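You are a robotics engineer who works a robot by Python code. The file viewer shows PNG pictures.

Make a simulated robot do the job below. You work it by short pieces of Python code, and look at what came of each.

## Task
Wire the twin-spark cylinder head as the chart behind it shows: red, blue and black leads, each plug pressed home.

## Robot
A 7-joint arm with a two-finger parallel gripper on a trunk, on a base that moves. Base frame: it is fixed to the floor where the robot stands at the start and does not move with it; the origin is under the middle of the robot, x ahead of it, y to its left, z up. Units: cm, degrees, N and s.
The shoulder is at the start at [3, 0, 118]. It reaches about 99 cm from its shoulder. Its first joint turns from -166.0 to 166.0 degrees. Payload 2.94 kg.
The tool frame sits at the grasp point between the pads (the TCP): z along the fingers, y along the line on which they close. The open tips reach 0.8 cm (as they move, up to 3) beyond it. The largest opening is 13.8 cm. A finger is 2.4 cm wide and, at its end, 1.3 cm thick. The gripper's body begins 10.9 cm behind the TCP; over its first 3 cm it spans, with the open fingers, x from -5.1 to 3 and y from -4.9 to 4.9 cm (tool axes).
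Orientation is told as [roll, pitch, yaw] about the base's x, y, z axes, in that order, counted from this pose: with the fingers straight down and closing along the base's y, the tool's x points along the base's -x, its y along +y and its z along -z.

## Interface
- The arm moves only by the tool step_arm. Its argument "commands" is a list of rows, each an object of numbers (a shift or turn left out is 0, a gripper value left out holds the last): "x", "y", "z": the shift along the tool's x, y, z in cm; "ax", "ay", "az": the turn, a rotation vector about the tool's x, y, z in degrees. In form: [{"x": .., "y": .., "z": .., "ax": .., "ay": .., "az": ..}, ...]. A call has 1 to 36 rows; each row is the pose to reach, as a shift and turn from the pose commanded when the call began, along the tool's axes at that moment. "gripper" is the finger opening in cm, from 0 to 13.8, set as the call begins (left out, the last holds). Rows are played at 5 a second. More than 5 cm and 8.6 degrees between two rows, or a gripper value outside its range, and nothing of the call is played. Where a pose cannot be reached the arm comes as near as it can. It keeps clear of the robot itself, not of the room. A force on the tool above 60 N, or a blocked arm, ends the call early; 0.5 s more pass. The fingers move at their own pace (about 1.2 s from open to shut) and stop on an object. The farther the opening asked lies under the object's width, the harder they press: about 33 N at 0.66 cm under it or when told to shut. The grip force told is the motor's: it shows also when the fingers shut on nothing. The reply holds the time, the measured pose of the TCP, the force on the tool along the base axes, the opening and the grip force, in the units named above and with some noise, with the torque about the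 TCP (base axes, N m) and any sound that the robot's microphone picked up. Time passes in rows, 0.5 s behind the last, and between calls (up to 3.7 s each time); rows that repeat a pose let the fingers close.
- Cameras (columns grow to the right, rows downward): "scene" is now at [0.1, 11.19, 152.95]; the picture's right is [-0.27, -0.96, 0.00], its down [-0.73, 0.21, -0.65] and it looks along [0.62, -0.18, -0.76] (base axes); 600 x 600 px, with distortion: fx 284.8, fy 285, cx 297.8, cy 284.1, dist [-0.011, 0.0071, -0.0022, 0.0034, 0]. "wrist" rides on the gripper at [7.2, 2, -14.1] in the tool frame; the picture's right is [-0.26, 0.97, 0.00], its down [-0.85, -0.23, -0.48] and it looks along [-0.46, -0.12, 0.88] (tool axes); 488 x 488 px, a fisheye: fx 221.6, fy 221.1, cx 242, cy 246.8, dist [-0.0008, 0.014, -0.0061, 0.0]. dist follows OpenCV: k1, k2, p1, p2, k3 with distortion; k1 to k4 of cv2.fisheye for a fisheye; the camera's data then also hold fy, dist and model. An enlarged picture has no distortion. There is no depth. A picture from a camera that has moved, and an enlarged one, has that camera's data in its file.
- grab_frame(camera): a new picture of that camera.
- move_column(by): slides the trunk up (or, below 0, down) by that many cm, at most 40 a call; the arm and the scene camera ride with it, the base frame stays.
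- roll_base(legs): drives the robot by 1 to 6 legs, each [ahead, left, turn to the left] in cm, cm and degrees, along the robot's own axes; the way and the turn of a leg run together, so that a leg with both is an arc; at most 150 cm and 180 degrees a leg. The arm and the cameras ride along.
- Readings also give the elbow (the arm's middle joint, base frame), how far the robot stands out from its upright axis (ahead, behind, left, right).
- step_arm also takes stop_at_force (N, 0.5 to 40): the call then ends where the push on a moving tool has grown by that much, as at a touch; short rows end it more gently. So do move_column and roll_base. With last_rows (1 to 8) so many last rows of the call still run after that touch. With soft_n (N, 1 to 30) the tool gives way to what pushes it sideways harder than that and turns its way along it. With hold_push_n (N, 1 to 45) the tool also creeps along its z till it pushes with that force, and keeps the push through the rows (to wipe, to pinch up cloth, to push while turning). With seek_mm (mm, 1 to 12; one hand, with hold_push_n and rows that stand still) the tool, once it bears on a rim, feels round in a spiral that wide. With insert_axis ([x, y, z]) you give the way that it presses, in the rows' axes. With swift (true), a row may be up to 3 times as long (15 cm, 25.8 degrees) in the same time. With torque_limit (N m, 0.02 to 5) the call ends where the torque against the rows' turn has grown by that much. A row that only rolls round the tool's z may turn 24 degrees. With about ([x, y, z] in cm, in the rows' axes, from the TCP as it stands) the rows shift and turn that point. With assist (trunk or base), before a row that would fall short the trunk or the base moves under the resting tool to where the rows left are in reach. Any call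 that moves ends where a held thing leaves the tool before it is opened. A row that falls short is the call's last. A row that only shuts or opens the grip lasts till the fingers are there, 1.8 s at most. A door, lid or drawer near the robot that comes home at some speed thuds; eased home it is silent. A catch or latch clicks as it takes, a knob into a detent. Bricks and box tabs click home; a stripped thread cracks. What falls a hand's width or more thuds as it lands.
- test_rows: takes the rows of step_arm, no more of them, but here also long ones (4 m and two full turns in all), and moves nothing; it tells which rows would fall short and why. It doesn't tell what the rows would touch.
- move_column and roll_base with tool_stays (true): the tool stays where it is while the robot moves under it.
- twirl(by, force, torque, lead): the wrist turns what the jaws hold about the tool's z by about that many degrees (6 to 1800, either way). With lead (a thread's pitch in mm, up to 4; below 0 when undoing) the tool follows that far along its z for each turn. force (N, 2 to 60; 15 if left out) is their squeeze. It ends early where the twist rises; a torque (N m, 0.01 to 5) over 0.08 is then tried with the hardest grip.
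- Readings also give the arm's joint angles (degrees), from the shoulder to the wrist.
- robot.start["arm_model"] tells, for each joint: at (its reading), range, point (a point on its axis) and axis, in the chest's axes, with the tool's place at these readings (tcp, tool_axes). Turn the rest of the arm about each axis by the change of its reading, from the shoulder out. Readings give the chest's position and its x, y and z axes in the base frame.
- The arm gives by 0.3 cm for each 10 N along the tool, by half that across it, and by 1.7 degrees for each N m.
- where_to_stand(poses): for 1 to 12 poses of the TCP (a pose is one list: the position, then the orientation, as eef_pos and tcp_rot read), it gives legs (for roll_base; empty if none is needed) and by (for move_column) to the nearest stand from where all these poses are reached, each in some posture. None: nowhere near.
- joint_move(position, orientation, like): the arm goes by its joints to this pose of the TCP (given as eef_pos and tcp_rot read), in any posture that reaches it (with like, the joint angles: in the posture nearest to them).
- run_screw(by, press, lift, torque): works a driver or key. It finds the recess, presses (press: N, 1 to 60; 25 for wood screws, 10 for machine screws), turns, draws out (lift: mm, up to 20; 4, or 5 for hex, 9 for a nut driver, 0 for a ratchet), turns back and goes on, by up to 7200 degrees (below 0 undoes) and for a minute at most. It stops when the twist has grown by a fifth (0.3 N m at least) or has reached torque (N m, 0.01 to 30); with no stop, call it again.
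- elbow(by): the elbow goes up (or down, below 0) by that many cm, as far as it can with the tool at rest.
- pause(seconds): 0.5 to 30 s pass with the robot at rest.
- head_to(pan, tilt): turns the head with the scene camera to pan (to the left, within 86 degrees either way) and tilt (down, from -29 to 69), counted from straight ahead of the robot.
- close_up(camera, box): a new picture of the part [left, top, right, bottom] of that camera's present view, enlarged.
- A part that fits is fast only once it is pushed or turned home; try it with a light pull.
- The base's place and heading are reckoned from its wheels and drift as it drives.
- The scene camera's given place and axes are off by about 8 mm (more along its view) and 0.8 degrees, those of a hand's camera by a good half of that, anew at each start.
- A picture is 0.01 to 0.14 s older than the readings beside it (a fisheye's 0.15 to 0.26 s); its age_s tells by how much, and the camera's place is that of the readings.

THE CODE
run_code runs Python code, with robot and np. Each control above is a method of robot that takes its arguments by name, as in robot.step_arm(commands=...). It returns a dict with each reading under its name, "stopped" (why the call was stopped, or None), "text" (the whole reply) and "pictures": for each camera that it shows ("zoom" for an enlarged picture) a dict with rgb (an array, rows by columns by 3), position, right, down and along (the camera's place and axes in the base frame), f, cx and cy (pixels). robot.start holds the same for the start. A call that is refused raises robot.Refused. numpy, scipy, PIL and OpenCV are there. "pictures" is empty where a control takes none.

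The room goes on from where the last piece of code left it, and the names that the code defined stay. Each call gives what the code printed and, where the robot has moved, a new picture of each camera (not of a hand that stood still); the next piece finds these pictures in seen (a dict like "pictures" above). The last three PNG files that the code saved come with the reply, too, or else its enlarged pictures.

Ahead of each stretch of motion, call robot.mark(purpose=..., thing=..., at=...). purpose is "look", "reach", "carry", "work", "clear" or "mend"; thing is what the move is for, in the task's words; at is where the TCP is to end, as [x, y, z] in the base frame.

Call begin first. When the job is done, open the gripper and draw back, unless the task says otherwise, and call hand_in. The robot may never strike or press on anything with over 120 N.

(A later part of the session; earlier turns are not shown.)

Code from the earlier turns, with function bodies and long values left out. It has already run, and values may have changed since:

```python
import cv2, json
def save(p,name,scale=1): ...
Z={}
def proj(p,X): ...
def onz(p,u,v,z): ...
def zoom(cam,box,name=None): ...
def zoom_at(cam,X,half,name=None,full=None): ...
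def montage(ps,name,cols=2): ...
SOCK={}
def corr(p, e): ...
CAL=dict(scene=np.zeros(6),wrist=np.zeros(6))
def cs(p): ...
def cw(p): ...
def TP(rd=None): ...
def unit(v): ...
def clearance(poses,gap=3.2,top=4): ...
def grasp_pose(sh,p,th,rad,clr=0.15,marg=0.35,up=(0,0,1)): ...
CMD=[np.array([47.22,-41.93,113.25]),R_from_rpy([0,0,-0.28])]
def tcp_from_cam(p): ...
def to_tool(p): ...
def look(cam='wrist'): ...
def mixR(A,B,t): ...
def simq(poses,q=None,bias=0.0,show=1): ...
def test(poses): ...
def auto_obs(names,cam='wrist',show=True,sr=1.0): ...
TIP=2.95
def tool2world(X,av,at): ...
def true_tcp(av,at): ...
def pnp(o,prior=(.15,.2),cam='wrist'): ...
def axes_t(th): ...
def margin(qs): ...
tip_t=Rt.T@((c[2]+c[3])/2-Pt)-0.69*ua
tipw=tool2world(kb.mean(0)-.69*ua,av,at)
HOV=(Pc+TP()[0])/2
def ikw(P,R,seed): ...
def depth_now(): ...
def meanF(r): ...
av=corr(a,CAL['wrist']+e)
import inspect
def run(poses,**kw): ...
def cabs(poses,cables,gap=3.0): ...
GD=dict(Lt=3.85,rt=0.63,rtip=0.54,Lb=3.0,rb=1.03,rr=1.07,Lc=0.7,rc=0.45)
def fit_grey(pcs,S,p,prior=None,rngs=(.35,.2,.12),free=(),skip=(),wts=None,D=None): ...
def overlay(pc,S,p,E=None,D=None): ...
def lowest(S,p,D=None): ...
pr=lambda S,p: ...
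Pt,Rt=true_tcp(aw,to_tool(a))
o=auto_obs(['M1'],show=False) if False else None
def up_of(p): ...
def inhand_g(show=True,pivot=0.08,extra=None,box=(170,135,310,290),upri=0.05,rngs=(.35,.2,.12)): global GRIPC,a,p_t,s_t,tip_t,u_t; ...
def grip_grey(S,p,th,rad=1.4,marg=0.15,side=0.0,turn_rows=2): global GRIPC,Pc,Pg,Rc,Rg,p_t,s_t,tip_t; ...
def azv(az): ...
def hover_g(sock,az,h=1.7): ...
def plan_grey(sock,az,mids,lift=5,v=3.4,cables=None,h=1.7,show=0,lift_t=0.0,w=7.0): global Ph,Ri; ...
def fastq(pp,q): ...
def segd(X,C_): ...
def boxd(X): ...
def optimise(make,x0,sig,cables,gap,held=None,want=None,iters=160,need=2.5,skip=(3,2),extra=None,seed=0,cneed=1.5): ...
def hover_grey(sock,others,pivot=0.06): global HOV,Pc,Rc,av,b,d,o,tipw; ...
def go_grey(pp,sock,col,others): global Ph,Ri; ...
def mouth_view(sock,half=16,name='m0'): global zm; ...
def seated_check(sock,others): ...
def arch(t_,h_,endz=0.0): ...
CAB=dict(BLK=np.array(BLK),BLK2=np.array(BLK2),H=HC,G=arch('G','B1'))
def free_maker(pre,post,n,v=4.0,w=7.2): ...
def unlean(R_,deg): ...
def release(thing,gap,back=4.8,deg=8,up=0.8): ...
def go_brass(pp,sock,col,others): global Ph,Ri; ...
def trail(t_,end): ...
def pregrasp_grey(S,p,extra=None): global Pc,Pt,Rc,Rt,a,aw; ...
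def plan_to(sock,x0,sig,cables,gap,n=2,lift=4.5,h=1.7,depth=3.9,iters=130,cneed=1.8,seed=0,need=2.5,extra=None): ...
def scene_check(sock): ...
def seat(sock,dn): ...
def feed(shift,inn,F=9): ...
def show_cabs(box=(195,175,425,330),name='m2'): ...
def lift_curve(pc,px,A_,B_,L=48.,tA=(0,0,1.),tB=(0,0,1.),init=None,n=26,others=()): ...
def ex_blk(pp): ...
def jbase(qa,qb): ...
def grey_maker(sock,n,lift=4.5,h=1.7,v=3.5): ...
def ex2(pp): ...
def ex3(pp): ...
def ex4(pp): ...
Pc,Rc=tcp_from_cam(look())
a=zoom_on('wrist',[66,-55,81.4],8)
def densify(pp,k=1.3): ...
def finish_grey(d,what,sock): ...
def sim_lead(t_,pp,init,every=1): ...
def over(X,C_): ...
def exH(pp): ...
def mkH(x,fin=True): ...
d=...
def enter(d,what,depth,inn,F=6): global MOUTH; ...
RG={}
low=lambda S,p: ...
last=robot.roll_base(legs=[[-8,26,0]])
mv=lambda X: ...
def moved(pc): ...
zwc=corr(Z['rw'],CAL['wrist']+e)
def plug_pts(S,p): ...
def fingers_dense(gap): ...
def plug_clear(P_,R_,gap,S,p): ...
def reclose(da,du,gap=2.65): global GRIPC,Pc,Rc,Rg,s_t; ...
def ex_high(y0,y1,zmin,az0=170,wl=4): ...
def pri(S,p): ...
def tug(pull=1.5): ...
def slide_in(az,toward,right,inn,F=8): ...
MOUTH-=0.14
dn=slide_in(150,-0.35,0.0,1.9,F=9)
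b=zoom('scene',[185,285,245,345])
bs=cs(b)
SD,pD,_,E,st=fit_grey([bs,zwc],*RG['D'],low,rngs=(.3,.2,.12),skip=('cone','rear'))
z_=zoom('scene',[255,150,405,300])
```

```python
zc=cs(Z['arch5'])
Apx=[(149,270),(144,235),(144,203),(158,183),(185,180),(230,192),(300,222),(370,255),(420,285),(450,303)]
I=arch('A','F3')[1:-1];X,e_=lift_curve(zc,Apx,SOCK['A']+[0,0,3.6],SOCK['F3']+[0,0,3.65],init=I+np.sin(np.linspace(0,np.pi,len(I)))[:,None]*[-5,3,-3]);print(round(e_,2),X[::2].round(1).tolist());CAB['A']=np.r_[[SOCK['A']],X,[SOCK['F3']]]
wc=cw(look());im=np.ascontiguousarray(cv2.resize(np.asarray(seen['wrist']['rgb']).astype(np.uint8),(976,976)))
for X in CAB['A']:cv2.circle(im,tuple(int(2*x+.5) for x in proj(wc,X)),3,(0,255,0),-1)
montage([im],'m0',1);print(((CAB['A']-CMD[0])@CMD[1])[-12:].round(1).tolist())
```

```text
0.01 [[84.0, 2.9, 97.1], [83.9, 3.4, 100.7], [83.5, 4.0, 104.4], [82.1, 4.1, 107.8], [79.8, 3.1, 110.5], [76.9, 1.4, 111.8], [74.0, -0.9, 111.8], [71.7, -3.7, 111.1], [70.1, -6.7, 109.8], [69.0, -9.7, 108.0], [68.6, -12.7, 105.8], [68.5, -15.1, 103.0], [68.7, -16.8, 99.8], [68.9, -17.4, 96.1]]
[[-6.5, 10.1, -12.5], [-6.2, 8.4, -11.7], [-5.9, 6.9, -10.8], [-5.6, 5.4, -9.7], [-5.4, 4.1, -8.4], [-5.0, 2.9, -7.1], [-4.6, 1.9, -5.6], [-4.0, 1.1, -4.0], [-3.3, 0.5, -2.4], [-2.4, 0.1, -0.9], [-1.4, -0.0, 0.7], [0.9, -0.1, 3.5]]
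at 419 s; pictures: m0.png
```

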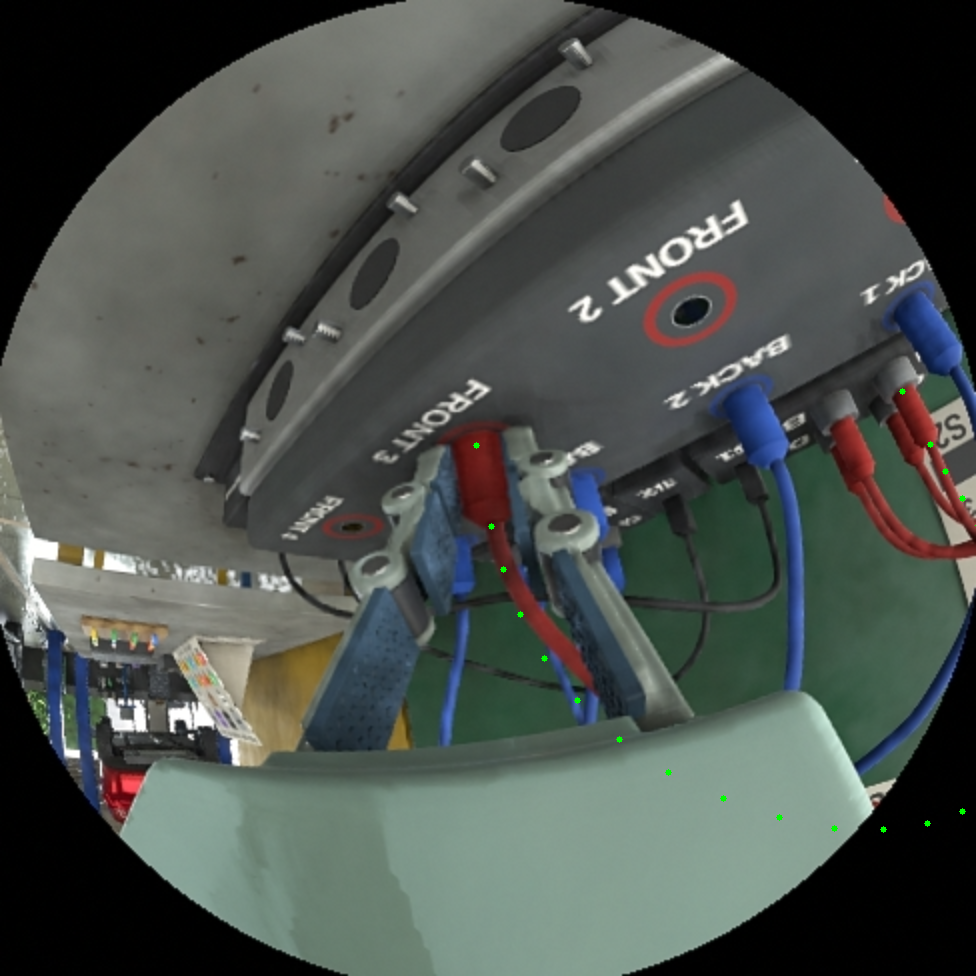

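```python
GD['rt']=0.625
pre=release('red lead plug in FRONT 3',2.85,back=5.5,deg=3,up=0.5)
SD,pD=np.array([68.96,29.2,81.33]),unit([-0.865,0.47,-0.18])
Pg,Rg,_=grasp_pose(SD,pD,43,1.45,0,0.1)
post=[(Pg+[-2.5,0.5,9],Rg),(Pg+[0,0,2.9],Rg)]
want=ikw(Pg,Rg,np.array([-10,70,10,60,10,70,30.]));print(want.round())
ps,x_=optimise(free_maker(pre,post,2),[59,-4,101,.25,0,0,60,17,97,.65,0,0],[2,2,1.5,.08,7,7]*2,CAB,2.85,want=want,skip=(3,3),iters=130,cneed=2.0)
print(cabs(ps[2:],{k:CAB[k] for k in 'ABCDG'},2.85),clearance(ps[2:],2.85,2));qs=simq(ps,show=4)
if margin(qs)[0].min()>4 and test(ps):
    robot.mark(purpose='reach',thing='red lead from D, grey plug',at=[float(x) for x in Pg])
    r=run(ps);S1,p1=pregrasp_grey(SD,pD)
```

```text
t 419.3 P [67.82, -16.74, 95.64] rpy [0.8, -39.1, -30.5] F [0.4, -0.2, 0.1] gap 2.79 0.0 q [ 33.  31.   3. 125.   1. -15.  -2.] err [ 0.24 -0.09  0.  ] 0.21 chest [16.24, 11.12, 118.08]
  > joints allow a turn about the tool's z of: [300.0, -300.0]
[-4. 79.  9. 45. 12. 87. 33.]
cost 540 rows 18 margins [132.  43. 138.  19. 151.  28. 138.] max step 10.0 q2 min 19.0 end q [-4. 75.  9. 47. 12. 87. 33.] box 2.5 cable 3.2
[61.04, -2.98, 97.51, 0.3, 7.19, 2.04, 62.13, 13.51, 98.03, 0.65, 5.64, 7.36]
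{'A': (3.2, 0), 'B': (3.2, 11), 'C': (-0.0, 15), 'D': (0.8, 15), 'G': (9.7, 5)} [((2.5, 5), ('finger', 'head')), ((3.1, 15), ('finger', 'table'))]
0 [ 67. -16.  97.] [ 32.  28.   3. 126.   1. -13.  -2.] 0.0 elbow [ 36.   1. 148.]
4 [62. -7. 98.] [ 25.  19.   1. 125.   5.  17.   2.] 0.0 elbow [ 33.   5. 151.]
8 [62.  8. 98.] [ 11.  29.   3. 109.   6.  51.  17.] 0.0 elbow [ 39.   7. 148.]
12 [66. 22. 95.] [ 1. 50.  8. 81. 11. 74. 29.] 0.0 elbow [ 49.  11. 139.]
16 [71. 28. 87.] [-4. 73.  9. 50. 13. 87. 33.] 0.0 elbow [ 55.  14. 125.]
17 [71. 28. 86.] [-4. 75.  9. 47. 12. 87. 33.] 0.0 elbow [ 55.  14. 124.]
TEST: every row is in reach
t 423.3 P [71.06, 27.92, 86.4] rpy [0.2, 36.7, -28.5] F [0.7, 0.6, -0.6] gap 2.79 0.0 q [-4. 75. 10. 49. 12. 87. 33.] err [-0.33  0.04  0.2 ] 0.2 chest [16.25, 11.11, 118.08]
  > joints allow a turn about the tool's z of: [150.0, -230.0]
plug [69.39 29.13 81.49] [-0.85  0.48 -0.23] {'tube-': (14, 0.02), 'body+': (12, 0.02), 'body-': (12, -0.02), 'rear': (11, 0.03)} tcp err [-0.32 -0.03  0.13]
at 423 s; pictures: scene, wrist, m1.png
```

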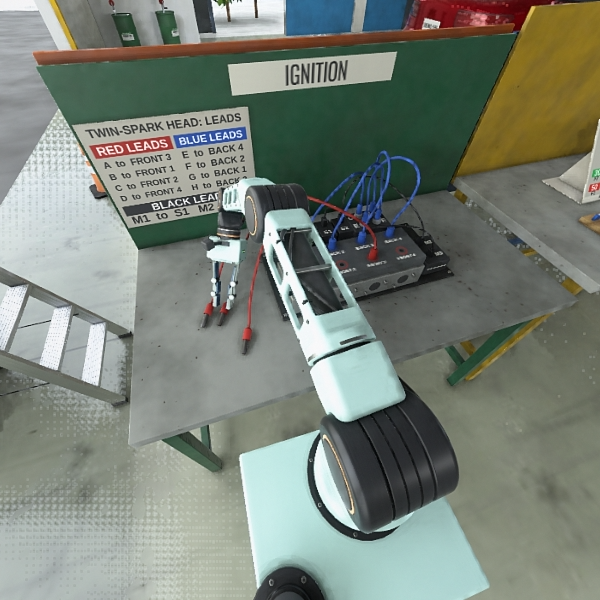

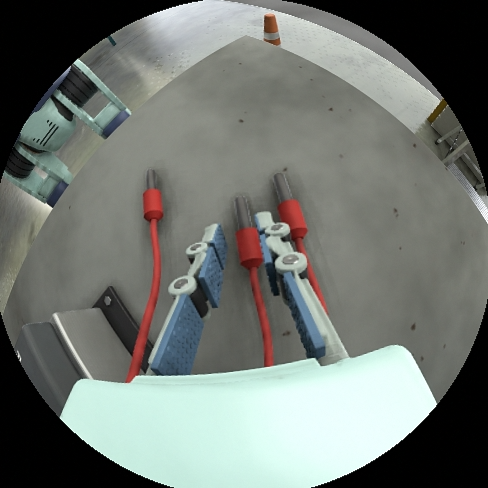

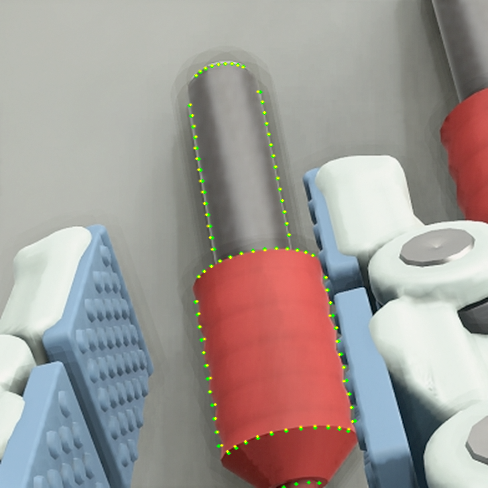

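```python
z_=zoom('wrist',[245,155,335,265]);zc_=cw(z_);wf=cw(seen['wrist'])
t_=onz(wf,280,177,80.62);s_=onz(wf,288,205,81.2)
SC,pC,_,E,st=fit_grey([zc_],s_,t_-s_,low,rngs=(.4,.25,.12));print('C',SC,pC);RG['C']=(SC,pC)
P_,R_,_=grasp_pose(S1,p1,42,1.5,0,.1);X=fingers_dense(2.8)@R_.T+P_;cl=plug_clear(P_,R_,2.8,SC,pC);print('tab',X[:,2].min()-80,'C plug',cl)
montage([overlay(zc_,SC,pC,E[0])],'m0',1)
exec(inspect.getsource(inhand_g).replace("skip=('body+',))","skip=('body+',),free=('rt',))").replace("S,p,_,E,st=fit_grey","S,p,D_,E,st=fit_grey").replace("overlay(at,S,p,E[0])","overlay(at,S,p,E[0],D_)").replace("tip_t.round(2),","tip_t.round(2),'rt %.3f'%D_['rt'],")) if False else None
if cl>0.15:ok=grip_grey(S1,p1,42,rad=1.5,marg=0.1)
```

```text
C [70.17 33.77 81.63] [-0.84  0.47 -0.27]
tab 0.42393594044099814 C plug 0.64
t 425.1 P [71.98, 27.76, 83.63] rpy [0.2, 34.2, -29.0] F [0.0, -0.2, -0.9] gap 2.79 0.1 q [-4. 78.  9. 47. 11. 84. 34.] err [-0.07 -0.08  0.23] 0.28 chest [16.24, 11.11, 118.08]
  > joints allow a turn about the tool's z of: [150.0, -220.0]
t 426.0 P [71.97, 27.76, 83.62] rpy [0.2, 34.2, -29.0] F [-0.1, 1.1, -0.2] gap 2.2 32.5 q [-4. 78.  9. 47. 11. 84. 34.] err [-0.08 -0.08  0.22] 0.28 chest [16.24, 11.11, 118.08]
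  > mean force: [0.28, 0.19, 0.04]
  > joints allow a turn about the tool's z of: [150.0, -220.0]
in hand: theta 47.9 skew 0.6 shoulder a 3.10 u -1.41 y 0.09 lead 2.87 tip [4.25 0.14 5.74] {'tube-': (14, 0.02), 'cone': (3, -0.03)}
tip in the room [66.06 31.33 81.27] lowest 80.66 axis [-0.86  0.49 -0.13]
at 426 s; pictures: scene, wrist, m0.png, m1.png
```

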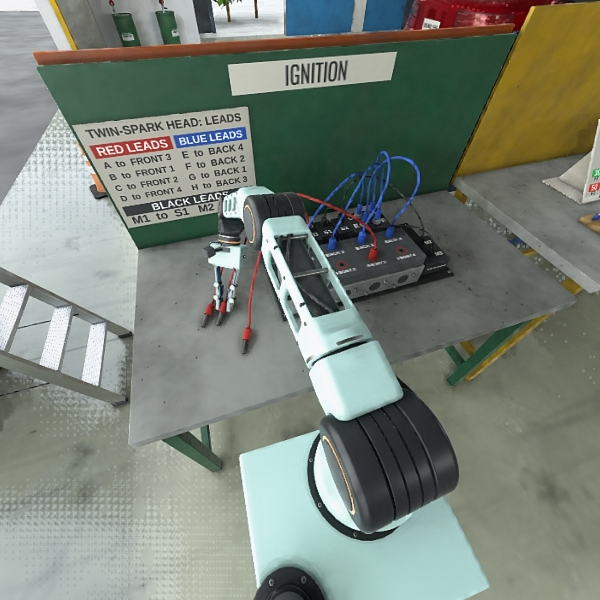

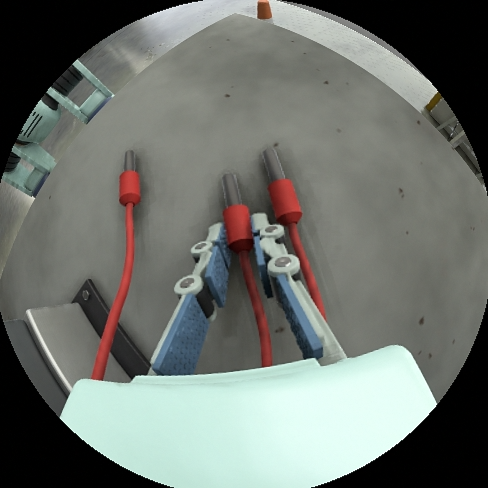

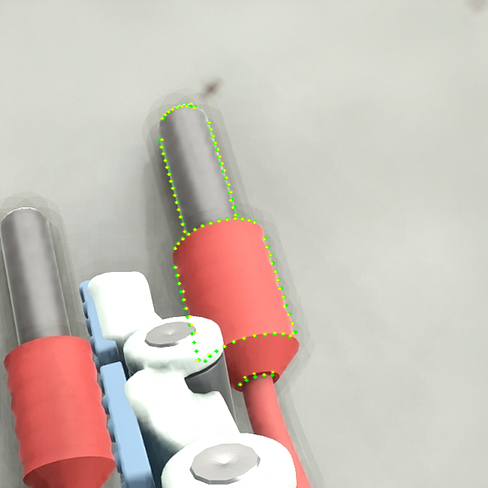

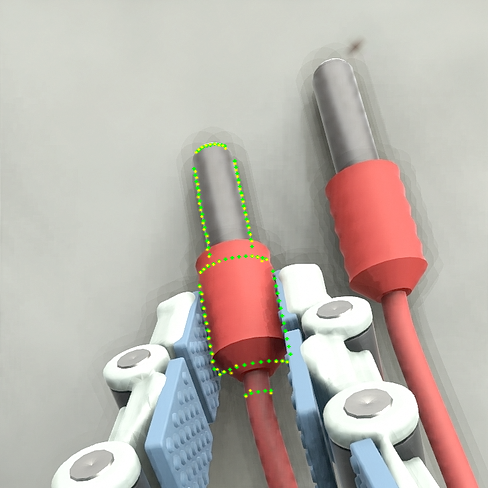

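```python
p_t=axes_t(42)[0];u_t=axes_t(42)[1];s_t=3.7*p_t-1.4*u_t+[0,.1,0];GRIPC=s_t-1.8*p_t
inhand_g(pivot=0.05,upri=0.15);print('lowest',round(lowest(Pc+Rc@s_t,Rc@p_t),2),(Rc@p_t).round(2),Pc+Rc@s_t)
```

```text
in hand: theta 40.6 skew -0.4 shoulder a 3.76 u -1.15 y 0.09 lead 3.02 tip [4.11 0.06 6.57] {'cone': (5, 0.02)}
lowest 79.93 [-0.85  0.46 -0.26] [69.02 29.62 81.52]
at 426 s; pictures: m1.png
```

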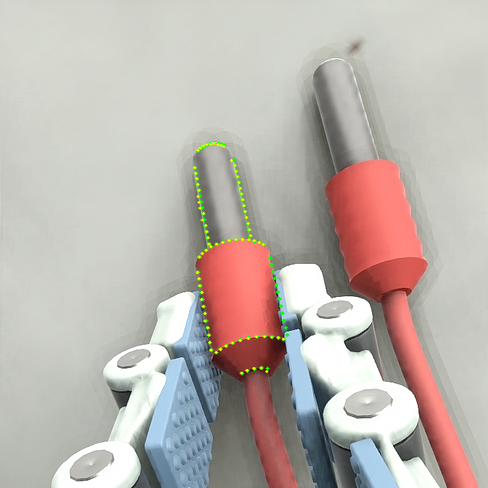

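```python
robot.mark(purpose='mend',thing='red lead from D, grey plug (grip too far back)',at=[float(x) for x in CMD[0]+CMD[1]@(0.6*p_t)])
reclose(0.6,-0.1,gap=2.7)
```

```text
t 426.6 P [71.97, 27.76, 83.63] rpy [0.2, 34.2, -29.0] F [0.4, 0.0, 0.3] gap 2.64 0.0 q [-4. 78.  9. 47. 11. 84. 34.] err [-0.08 -0.08  0.23] 0.28 chest [16.24, 11.11, 118.08]
  > mean force: [-0.19, 0.26, 0.34]
  > joints allow a turn about the tool's z of: [150.0, -220.0]
t 427.5 P [71.4, 28.31, 83.54] rpy [0.2, 34.2, -29.0] F [0.2, -0.5, -0.7] gap 2.64 0.0 q [-4. 76.  9. 50. 12. 82. 33.] err [-0.12  0.18  0.2 ] 0.28 chest [16.24, 11.11, 118.08]
  > joints allow a turn about the tool's z of: [150.0, -230.0]
t 428.5 P [71.23, 28.08, 83.43] rpy [0.3, 34.2, -29.0] F [-0.1, -0.2, -0.1] gap 2.19 33.1 q [-4. 76.  9. 50. 12. 82. 33.] err [-0.29 -0.05  0.09] 0.34 chest [16.24, 11.11, 118.08]
  > mean force: [0.02, -0.01, -0.14]
  > joints allow a turn about the tool's z of: [150.0, -230.0]
in hand: theta 40.6 skew 1.1 shoulder a 3.06 u -1.22 y 0.12 lead 3.02 tip [3.6  0.19 6.08] {'cone': (5, 0.02)}
lowest 79.93
at 429 s; pictures: scene, wrist, m1.png
```

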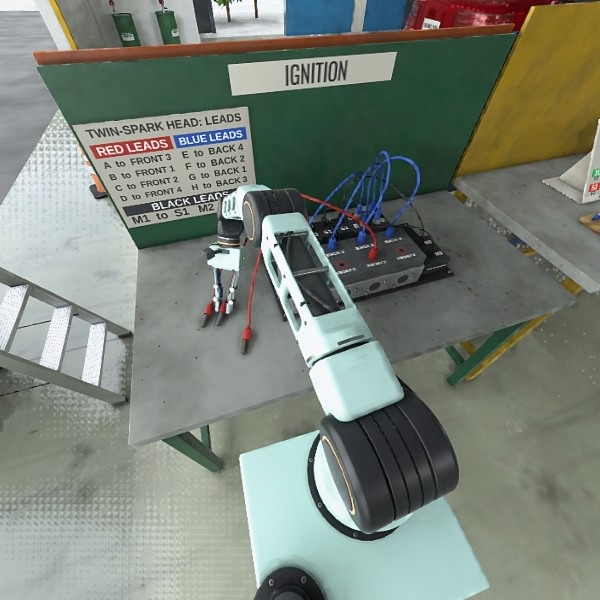

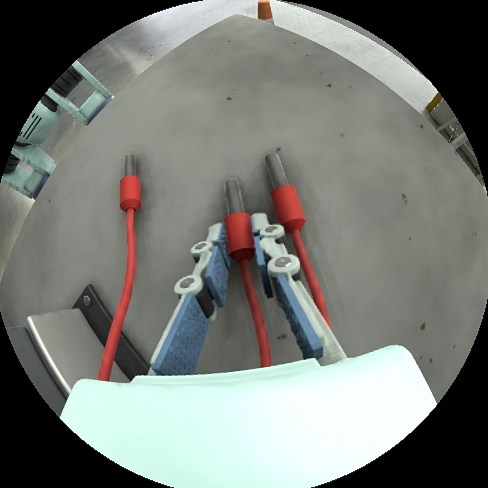

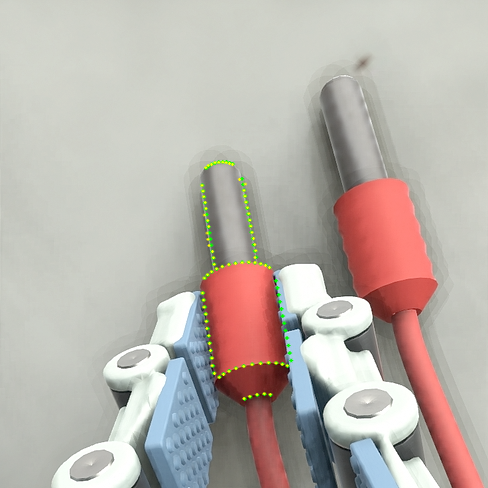

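```python
z_=show_cabs((295,140,435,280))
BASE=None;VERT=6.0
C_={k:v for k,v in CAB.items() if k!='D'}
ps,x_=plan_to('F4',[165,63,24,97,.25,0,0,62,0,107,.65,0,0,63,-20,106,.9,0,0],[5]+[2,3,1.5,.06,6,6]*3,C_,2.2,n=3,iters=200,extra=ex_high(-20,6,105,165),cneed=2.2)
ps=densify(ps,1.15);qs=simq(ps,show=0);Ls=sim_lead('D',ps,CAB['D'][2:-1])
for (P_,R_),q_,X in list(zip(ps,qs,Ls))[6::2]+[(ps[-1],qs[-1],Ls[-1])]:print((P_+R_@tip_t).round(1),q_.round(),'top',X[:,2].max().round(),{k:over(X,CAB[k]) for k in 'ABGFHE' if over(X,CAB[k])})
print(len(ps))
```

```text
cost 1190 rows 30 margins [ 93.  42. 120.  43. 108.  31.  64.] max step 13.0 q2 min 15.0 end q [  71.   45.   27.  104.   56.   17. -108.] box 4.7 cable 1.9
[180.06, 62.66, 21.1, 99.79, 0.35, 6.56, 4.51, 63.72, -2.52, 107.97, 0.68, 11.53, 3.6, 67.63, -20.56, 105.91, 0.76, -2.8, -8.35]
{'BLK': (2.0, 24), 'BLK2': (11.7, 26), 'H': (4.9, 19), 'G': (9.1, 14), 'F': (7.0, 16), 'E': (3.8, 21), 'A': (2.3, 14), 'C': (0.3, 0), 'B': (3.1, 2)} end clearance [((-0.0, 0), ('finger', 'head')), ((3.5, 0), ('finger', 'block')), ((4.3, 0), ('finger', 'studs'))]
[65.  28.6 88.9] [-2. 59.  9. 68. 10. 77. 30.] top 110.0 {}
[64.  25.5 93.4] [ 1. 47. 10. 80.  9. 71. 25.] top 113.0 {}
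[63.1 22.1 97.6] [ 5. 36. 10. 89.  9. 68. 20.] top 116.0 {'B': [12.1]}
[ 62.8  17.6 100.7] [10. 28. 10. 95.  9. 65. 13.] top 118.0 {'A': [9.8], 'B': [13.3]}
[ 63.   12.1 102.8] [16. 22.  9. 99. 10. 62.  4.] top 120.0 {'A': [9.5], 'B': [15.6]}
[ 63.2   6.5 104.7] [ 23.  18.   9. 101.  12.  60.  -7.] top 122.0 {'A': [9.2], 'B': [19.6], 'G': [19.2]}
[ 63.6   0.8 106.5] [ 29.  15.   7. 102.  15.  59. -18.] top 123.0 {'A': [8.6], 'G': [14.4]}
[ 64.4  -5.3 107.3] [ 35.  14.   6. 102.  18.  55. -28.] top 123.0 {'A': [7.7], 'G': [12.2]}
[ 65.7 -11.9 106.7] [ 40.  15.   5. 103.  21.  47. -39.] top 123.0 {'A': [8.1], 'G': [10.6], 'F': [15.3]}
[ 67.2 -18.4 105.8] [ 46.  17.   6. 104.  27.  39. -52.] top 122.0 {'G': [9.2], 'F': [9.3]}
[ 68.4 -23.8 103.1] [ 55.  23.  11. 104.  38.  33. -72.] top 120.0 {'G': [6.8], 'F': [5.7]}
[ 69.1 -27.3  98.9] [ 65.  31.  18. 102.  48.  29. -91.] top 117.0 {'G': [4.0], 'F': [2.5], 'H': [8.2]}
[ 69.2 -27.4  95.1] [ 67.  36.  21. 103.  51.  24. -97.] top 115.0 {'G': [2.2], 'F': [0.6], 'H': [5.7]}
[ 69.2 -27.4  94.2] [ 68.  37.  22. 103.  52.  23. -98.] top 115.0 {'G': [1.8], 'F': [0.2], 'H': [5.3]}
32
at 429 s; pictures: m2.png
```

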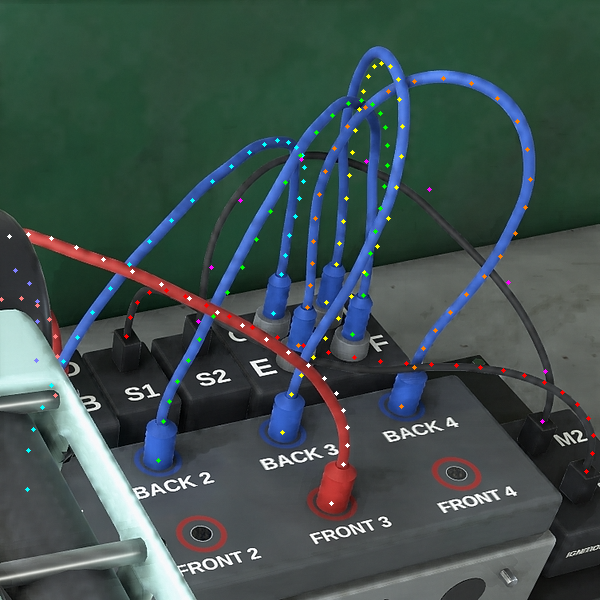

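```python
exec(inspect.getsource(hover_grey).replace("0.12*u_t","0.04*u_t")) if False else None
def hover_grey(sock,others,pivot=0.06,bias=0.04):
    global o,Pc,Rc,d,HOV,av,tipw,b
    Pc,Rc=tcp_from_cam(look());HOV=(Pc+TP()[0])/2
    o=auto_obs([sock]+others,show=True,sr=0.8)
    look('scene');b=zoom_at('scene',SOCK[sock]+[0,0,2],16);bb=cv2.resize(np.asarray(b['rgb']).astype(np.uint8),(488,488),interpolation=cv2.INTER_AREA)
    inhand_g(pivot=pivot,extra=[bb],upri=0.03)
    e=pnp(o);av=corr(a,CAL['wrist']+e);tipw=tool2world(tip_t-bias*u_t+bias/2*p_t-np.array([0,.02,0]),av,to_tool(a));d=SOCK[sock]-tipw
    print('d',d,'plug axis',(true_tcp(av,to_tool(a))[1]@p_t).round(3),'scene px of tip',proj(cs(b),tipw)*488/600)
ok=go_grey(ps,'F4','red',['F2'])
```

```text
TEST: every row is in reach
t 435.3 P [68.01, -27.56, 101.02] rpy [-1.2, -40.6, 1.0] F [0.0, -0.1, -1.1] gap 2.19 32.4 q [ 69.  38.  23. 103.  49.  23. -97.] err [ 0.06 -0.05 -0.13] 0.26 chest [16.25, 11.11, 118.04]
  > joints allow a turn about the tool's z of: [280.0, -170.0]
F4 80 [0.11 0.08]; F2 86 [0.22 0.08]; 
in hand: theta 41.3 skew 0.8 shoulder a 3.04 u -1.23 y 0.11 lead 3.01 tip [3.65 0.16 6.03] {'cone': (5, -0.03)}
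view err [-0.08 -0.   -0.15  0.03  0.05 -0.16] res 0.4
d [ 0.15  0.06 -1.56] plug axis [-0.01 -0.   -1.  ] scene px of tip [185.14 241.19]
at 436 s; pictures: scene, wrist, obs.png, m1.png
```

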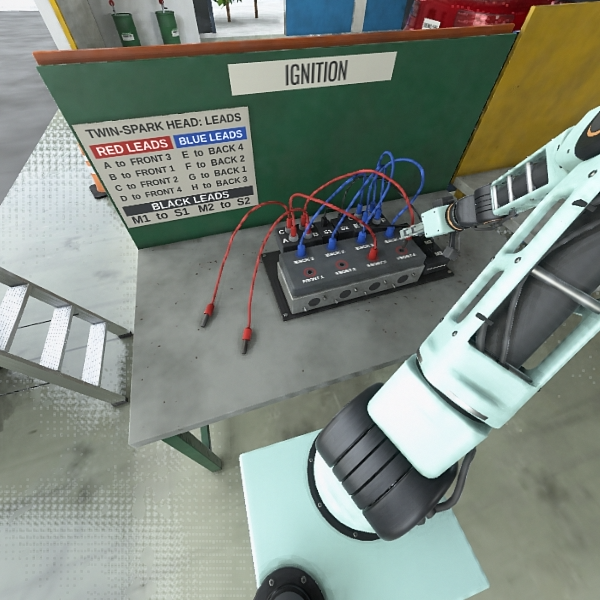

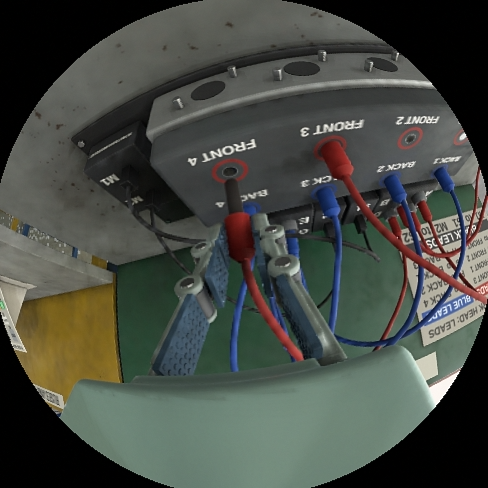

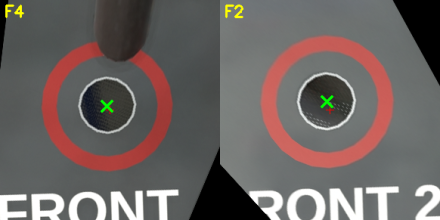

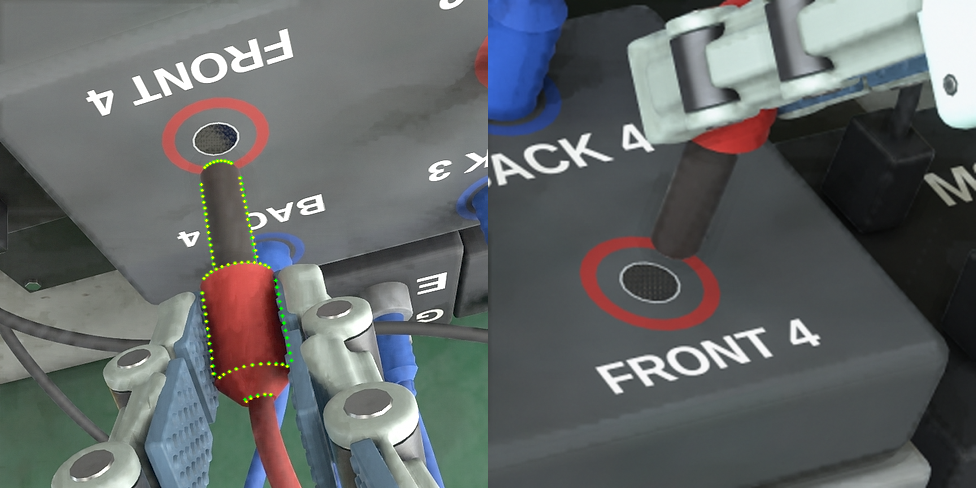

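```python
e_=scene_check('F4')
```

```text
scene offset [0.03 0.   0.  ] 73
tip shift by scene [-0.19  0.03  0.06] along ray -0.19 [{'tube+': (14, 0.02), 'tube-': (14, -0.02), 'tip': (9, 0.01)}]
at 436 s; pictures: m0.png
```

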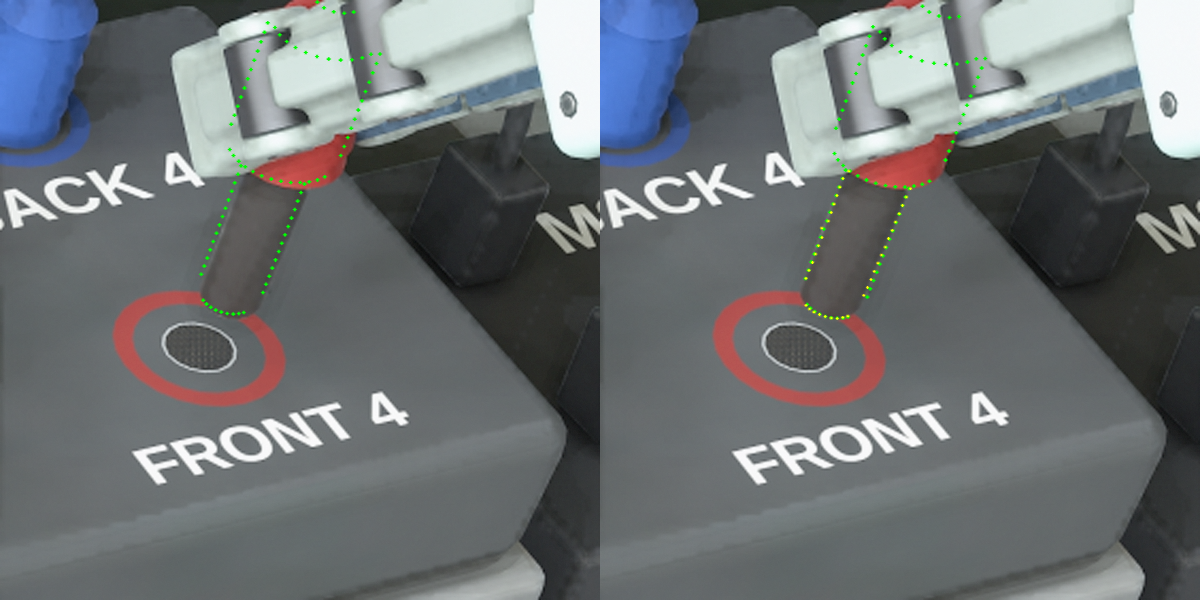

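```python
sn=finish_grey(d-0.8*e_,'red lead from D into FRONT 4','F4')
```

```text
t 438.2 P [68.16, -27.35, 97.92] rpy [-1.2, -40.8, 1.1] F [-0.1, 2.0, 5.5] gap 2.19 32.3 q [  71.   42.   26.  103.   51.   19. -101.] err [-0.1   0.13  0.27] 0.37 chest [16.18, 11.39, 118.13]
  > joints allow a turn about the tool's z of: [290.0, -170.0]
in by 1.55
t 440.6 P [68.17, -27.55, 95.56] rpy [-1.3, -41.1, 1.2] F [-0.4, 0.9, 21.0] gap 2.19 32.9 q [  73.   46.   29.  102.   52.   16. -105.] err [-0.09 -0.07  1.12] 0.57 chest [15.94, 11.54, 118.18]
  > joints allow a turn about the tool's z of: [290.0, -170.0]
  > heard: snap
in by 3.92 of 3.9
t 441.5 P [68.2, -27.56, 95.57] rpy [-1.2, -40.7, 1.0] F [0.9, -0.1, 0.3] gap 2.19 33.1 q [  72.   46.   28.  103.   51.   16. -104.] err [-0.06 -0.08  0.05] 0.27 chest [16.28, 11.24, 118.08]
  > mean force: [1.27, 0.0, 0.35]
  > joints allow a turn about the tool's z of: [290.0, -170.0]
t 442.2 P [68.2, -27.56, 95.57] rpy [-1.1, -40.7, 1.1] F [3.0, -1.0, -4.5] gap 2.19 33.6 q [  72.   46.   28.  103.   51.   16. -104.] err [-0.06 -0.08 -0.15] 0.43 chest [16.33, 11.21, 118.09]
  > mean force: [2.54, -0.5, -4.76]
  > joints allow a turn about the tool's z of: [290.0, -170.0]
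pull -4.76 rose 0.01
seated True
at 442 s; pictures: scene, wrist, m0.png
```

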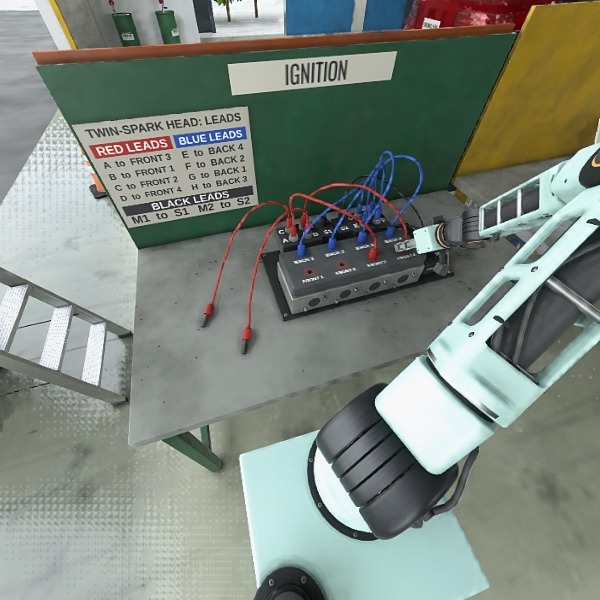

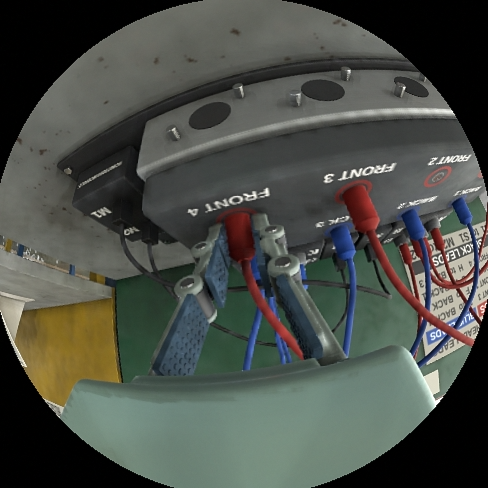

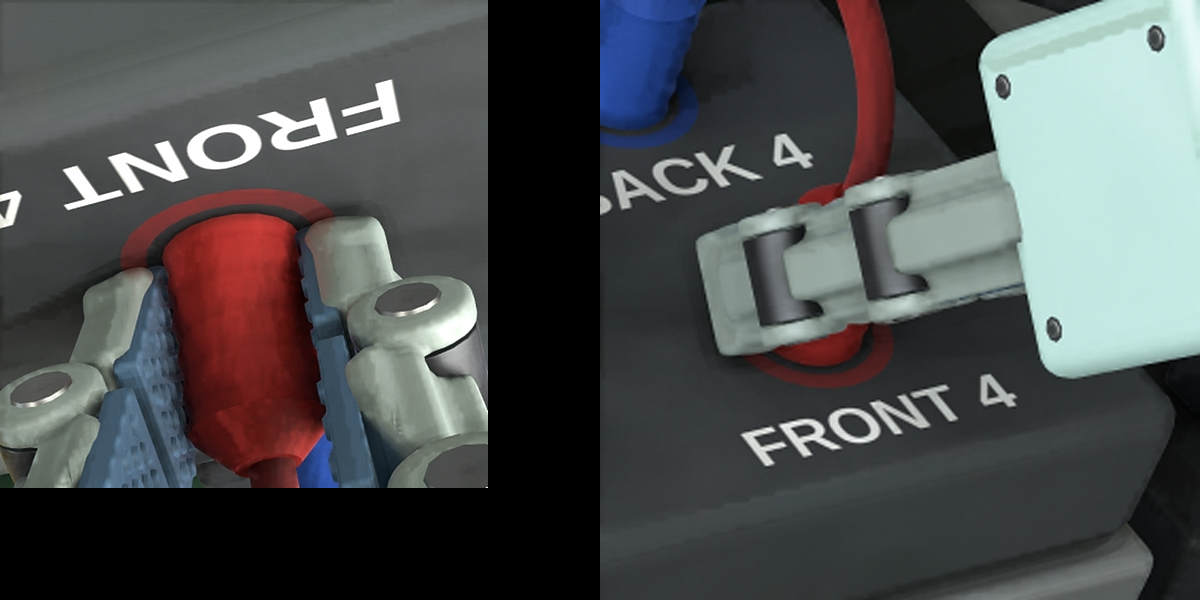

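```python
look('scene');Z['arch6']=zoom('scene',[265,135,435,305]);save(Z['arch6'],'a.png')
b=zoom('scene',[188,292,260,364]);bs=cs(b);ims=[]
for nm in 'CB':
    S_,p_,_,E,st=fit_grey([bs],*RG[nm],low,rngs=(.6,.35,.2,.12),skip=('cone',));print(nm,S_,p_,'before',RG[nm]);ims.append(overlay(bs,S_,p_,E[0]))
montage(ims,'m0')
```

```text
C [69.49 33.65 82.11] [-0.74  0.54 -0.41] before (array([70.17, 33.77, 81.63]), array([-0.84,  0.47, -0.27]))
B [57.92 24.11 81.67] [-0.89  0.37 -0.28] before (array([58.01, 24.13, 81.49]), array([-0.9 ,  0.37, -0.24]))
at 442 s; pictures: a.png, m0.png
```

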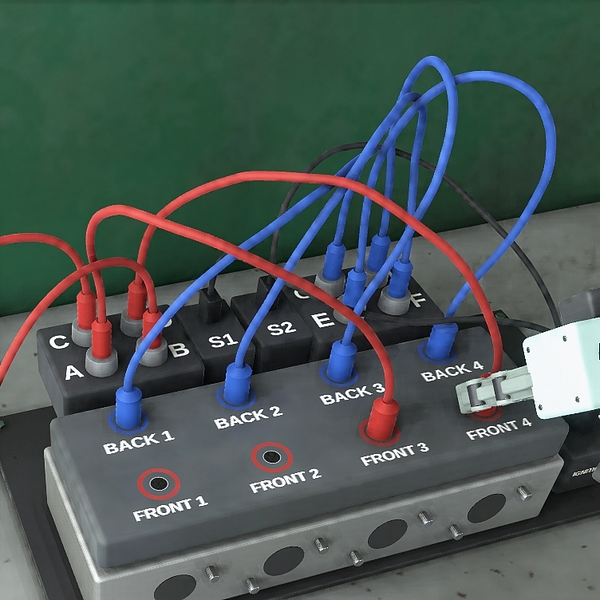

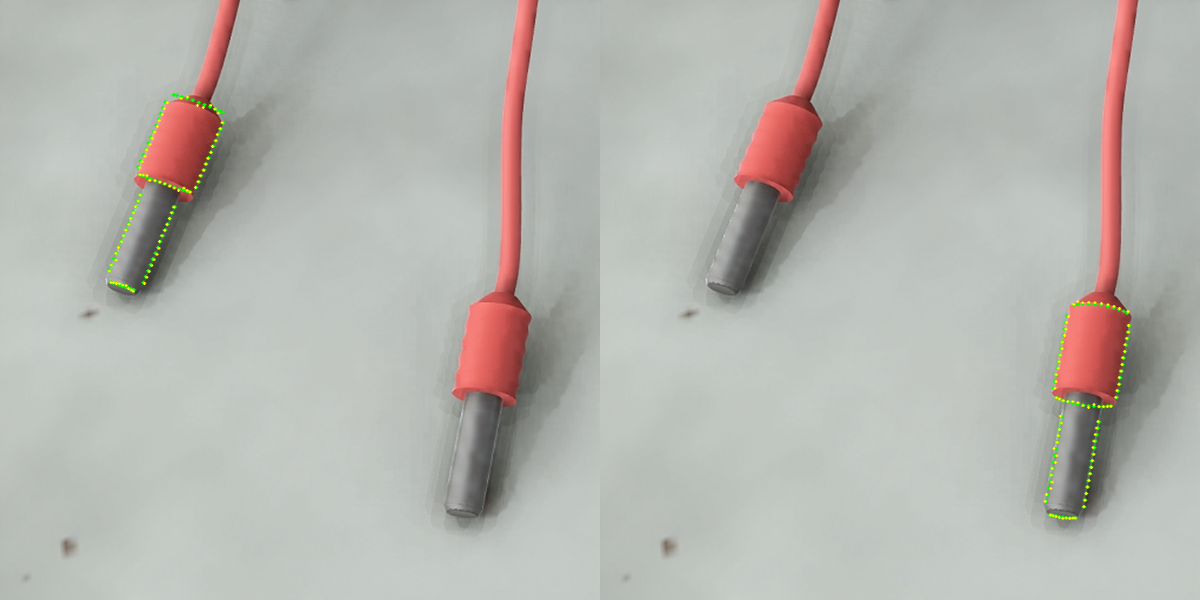

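```python
zc=cs(Z['arch6'])
Dpx=[(141,255),(152,222),(185,196),(240,179),(300,176),(350,186),(400,210),(450,252),(480,295),(494,340)]
Apx=[(95,290),(91,245),(96,217),(115,209),(150,220),(210,243),(270,270),(330,302),(370,340),(386,375)]
Gpx=[(338,225),(345,195),(343,183),(320,190),(280,218),(230,258),(180,298),(148,335),(132,370)]
for nm,px,sk,I in(('D',Dpx,'F4',arch('D','F4')[1:-1]),('A',Apx,'F3',CAB['A'][1:-1])):
    X,e_=lift_curve(zc,px,SOCK[nm]+[0,0,3.6],SOCK[sk]+[0,0,3.65],init=I);print(nm,round(e_,2),X[::3].round(1).tolist());CAB[nm]=np.r_[[SOCK[nm]],X,[SOCK[sk]]]
t_=onz(bs,122,286,80.63);s_=onz(bs,163,188,81.55);pC=unit(t_-s_);SC=t_-3.9*pC;print(SC,pC,np.linalg.norm(t_-s_))
pre=release('red lead plug in FRONT 4',2.85,back=5.5,deg=3,up=0.5)
Pg,Rg,_=grasp_pose(SC,pC,45,1.45,0,0.1)
post=[(Pg+[-2.5,0.5,9],Rg),(Pg+[0,0,2.9],Rg)]
want=ikw(Pg,Rg,np.array([-10,70,10,60,10,70,30.]));print(want.round())
ps,x_=optimise(free_maker(pre,post,2),[59,-15,101,.25,0,0,60,15,98,.65,0,0],[2,2,1.5,.08,7,7]*2,CAB,2.85,want=want,skip=(3,3),iters=150,cneed=2.2)
print(cabs(ps[2:],{k:CAB[k] for k in 'ABCDG'},2.85),clearance(ps[2:],2.85,2));qs=simq(ps,show=4)
if margin(qs)[0].min()>4 and test(ps):
    robot.mark(purpose='reach',thing='red lead from C, grey plug',at=[float(x) for x in Pg])
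    r=run(ps);S1,p1=pregrasp_grey(SC,pC)
```

```text
D 0.01 [[88.6, -1.7, 97.1], [87.7, -2.1, 102.5], [85.4, -4.4, 107.0], [82.5, -7.9, 110.0], [79.3, -12.2, 111.3], [76.1, -16.7, 110.6], [73.3, -20.8, 108.2], [71.2, -24.1, 104.4], [69.7, -26.5, 99.7]]
A 0.01 [[84.0, 2.9, 97.1], [83.9, 3.8, 102.6], [82.3, 4.1, 107.8], [78.4, 2.9, 111.4], [73.9, -0.2, 111.9], [70.9, -4.6, 110.6], [69.4, -9.3, 108.0], [69.0, -13.3, 104.3], [68.9, -16.2, 99.6]]
[69.76 33.78 81.57] [-0.83  0.5  -0.24] 3.800741109386257
t 443.0 P [68.13, -27.41, 95.56] rpy [-1.1, -40.7, 1.0] F [0.3, -0.3, 1.0] gap 2.83 0.1 q [  72.   46.   28.  103.   51.   16. -104.] err [-0.13  0.07  0.08] 0.36 chest [16.26, 11.25, 118.1]
  > joints allow a turn about the tool's z of: [290.0, -170.0]
[-9. 75.  8. 50. 13. 78. 38.]
cost 713 rows 22 margins [ 92.  47. 120.  35. 114.  35.  70.] max step 10.0 q2 min 32.0 end q [-11.  71.   2.  52.  19.  80.  36.] box 2.6 cable 2.5
[61.58, -15.81, 97.66, 0.23, 21.39, -5.13, 58.78, 7.46, 95.51, 0.7, 21.93, 1.72]
{'A': (2.5, 10), 'B': (4.0, 14), 'C': (2.4, 19), 'D': (2.4, 0), 'G': (7.5, 11)} [((2.6, 4), ('finger', 'head')), ((3.5, 19), ('finger', 'table'))]
0 [ 67. -27.  97.] [  72.   43.   27.  104.   50.   18. -102.] 0.0 elbow [ 29. -14. 143.]
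4 [ 62. -19.  98.] [ 62.  34.  14. 108.  43.  38. -78.] 0.0 elbow [ 31.  -9. 146.]
8 [60. -5. 97.] [ 42.  32.   6. 112.  30.  48. -43.] 0.0 elbow [ 36.  -3. 147.]
12 [60. 11. 95.] [ 19.  37.   5. 106.  23.  59.  -9.] 0.0 elbow [ 43.   3. 145.]
16 [66. 25. 94.] [-3. 49.  4. 85. 20. 68. 22.] 0.0 elbow [ 49.  13. 139.]
20 [72. 33. 88.] [-11.  69.   2.  55.  19.  80.  36.] 0.0 elbow [ 53.  18. 128.]
21 [72. 32. 87.] [-11.  71.   2.  52.  19.  80.  36.] 0.0 elbow [ 54.  18. 126.]
TEST: every row is in reach
t 447.8 P [72.07, 32.38, 86.62] rpy [0.0, 31.1, -31.1] F [-0.6, 0.6, -0.5] gap 2.83 0.1 q [-11.  72.   3.  51.  18.  81.  37.] err [ 0.1  -0.07 -0.03] 0.18 chest [16.27, 11.24, 118.09]
  > joints allow a turn about the tool's z of: [150.0, -230.0]
plug [70.01 33.85 81.24] [-0.86  0.48 -0.16] {'tube+': (14, 0.02), 'body-': (12, -0.02)} tcp err [ 0.13  0.01 -0.04]
at 448 s; pictures: scene, wrist, m1.png
```

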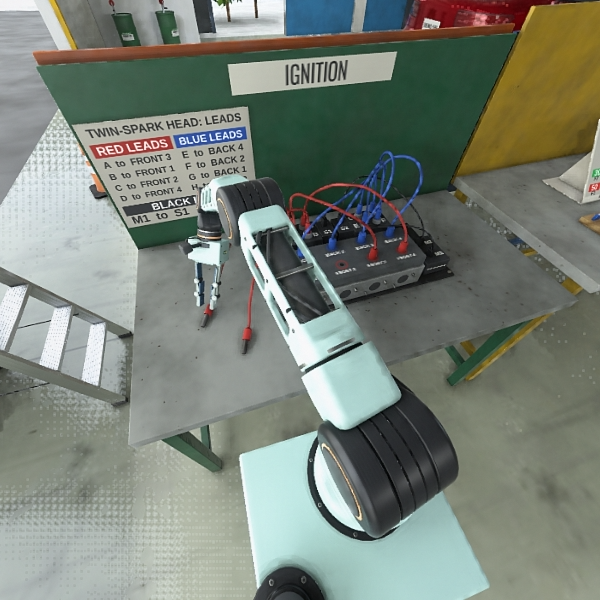

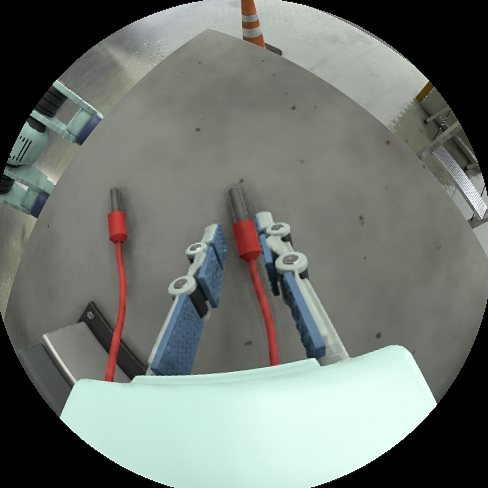

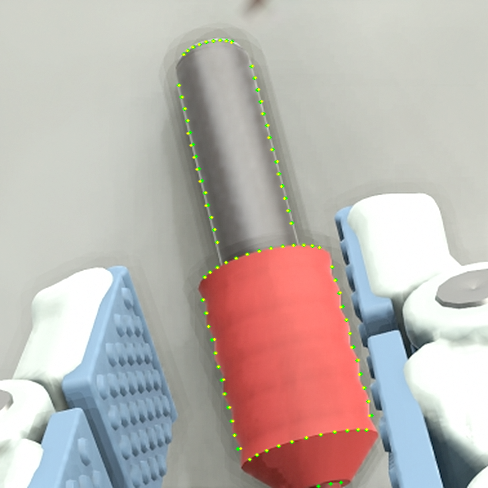

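```python
def grip_grey2(S,p,th,rad=1.45,marg=0.15):
    global Pg,Rg,s_t,p_t,tip_t,GRIPC,Pc,Rc,u_t
    Pg,Rg,s0=grasp_pose(S,p,th,rad,clr=0.0,marg=marg)
    Pa,Ra=CMD[0].copy(),CMD[1].copy();tgt=Pa+(Pg-Pt);Rc_=Rg@Rt.T@Ra;h=Pa[2]-tgt[2];n=max(3,int(np.ceil(h*.85/0.55)))
    pp=[(np.r_[Pa[:2]+(tgt-Pa)[:2]*s_,tgt[2]+z_],mixR(Ra,Rc_,s_)) for s_,z_ in [(.6,h-.1),(1,h*.85)]+[(1,h*.85*(1-(k+1)/n)) for k in range(n)]]
    r=run(pp,stop_at_force=3)
    if r['stopped'] and CMD[0][2]-tgt[2]>0.35:print('BLOCKED',CMD[0]-tgt);look();save(zoom('wrist',[170,135,310,290]),'a.png');return False
    if r['stopped']:CMD_up=[0,0,.05]
    else:CMD_up=[0,0,0]
    Pc,Rc=tcp_from_cam(look());p_t,u_t=axes_t(th);s_t=s0-Rg.T@(CMD[0]-tgt);s_t[1]=0.1
    at=to_tool(zoom('wrist',[170,135,310,290]));best_=None
    for da in(-.4,0,.4,.8):
        C0=s_t+da*p_t-1.8*p_t;p0_=p_t.copy()
        S_,p_,_,E,st=fit_grey([at],s_t+da*p_t,p_t,lambda S,p:[(S+p*((C0-S)@p)-C0)@u_t/.12,(p-p0_)@u_t/.03],skip=('body+',),rngs=(.3,.15))
        sc=sum(v[0]*np.exp(-(v[1]/.03)**2) for k,v in st[0].items() if k in('sh','rear','tip','cone'))
        if best_ is None or sc>best_[0]:best_=(sc,S_,p_)
    _,s_t,p_t=best_;u_t=unit([p_t[2],0,-p_t[0]]);err=s_t@p_t-(1.2*p_t[0]+TIP*p_t[2]+marg);print('before closing: along',round(err,2),'score',round(best_[0]))
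    if abs(err)>0.14:
        hz=unit((CMD[1]@p_t)*[1,1,0])*err/np.hypot(*(CMD[1]@p_t)[:2]);Pa=CMD[0].copy();run([(Pa+hz+CMD_up,CMD[1].copy())]);s_t=s_t-CMD[1].T@hz;CMD_up=[0,0,0]
    r=run([(CMD[0]+CMD_up,CMD[1].copy())]*2,gripper=0.0)
    Pc,Rc=tcp_from_cam(look());Rg=CMD[1].copy();s_t[1]=0.1;GRIPC=s_t-1.8*p_t
    inhand_g(pivot=0.03,upri=0.08);GRIPC=s_t-1.8*p_t
    print('lowest',round(lowest(Pc+Rc@s_t,Rc@p_t),2),'axis',(Rc@p_t).round(3));return True
pm=unit([-0.855,0.48,-0.2]);Sm=(S1+3.9*p1)-3.9*pm
ok=grip_grey2(Sm,pm,47,rad=1.5,marg=0.17)
```

```text
t 449.7 P [72.3, 32.49, 83.37] rpy [-0.1, 31.6, -29.4] F [-1.4, -0.4, 0.0] gap 2.83 0.2 q [-11.  77.   3.  46.  18.  82.  35.] err [ 0.09 -0.03 -0.1 ] 0.34 chest [16.27, 11.24, 118.09]
  > joints allow a turn about the tool's z of: [150.0, -230.0]
before closing: along -0.02 score 34
t 450.9 P [72.29, 32.5, 83.36] rpy [-0.1, 31.6, -29.4] F [-0.1, 0.5, 1.2] gap 2.19 32.5 q [-11.  77.   3.  46.  18.  82.  35.] err [ 0.08 -0.02 -0.11] 0.34 chest [16.27, 11.24, 118.09]
  > mean force: [0.19, -0.11, 0.04]
  > joints allow a turn about the tool's z of: [150.0, -230.0]
in hand: theta 48.9 skew 0.1 shoulder a 3.02 u -1.57 y 0.12 lead 2.84 tip [4.19 0.13 5.73] {'cone': (5, -0.02)}
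lowest 80.09 axis [-0.86  0.48 -0.17]
at 451 s; pictures: scene, wrist, m1.png
```

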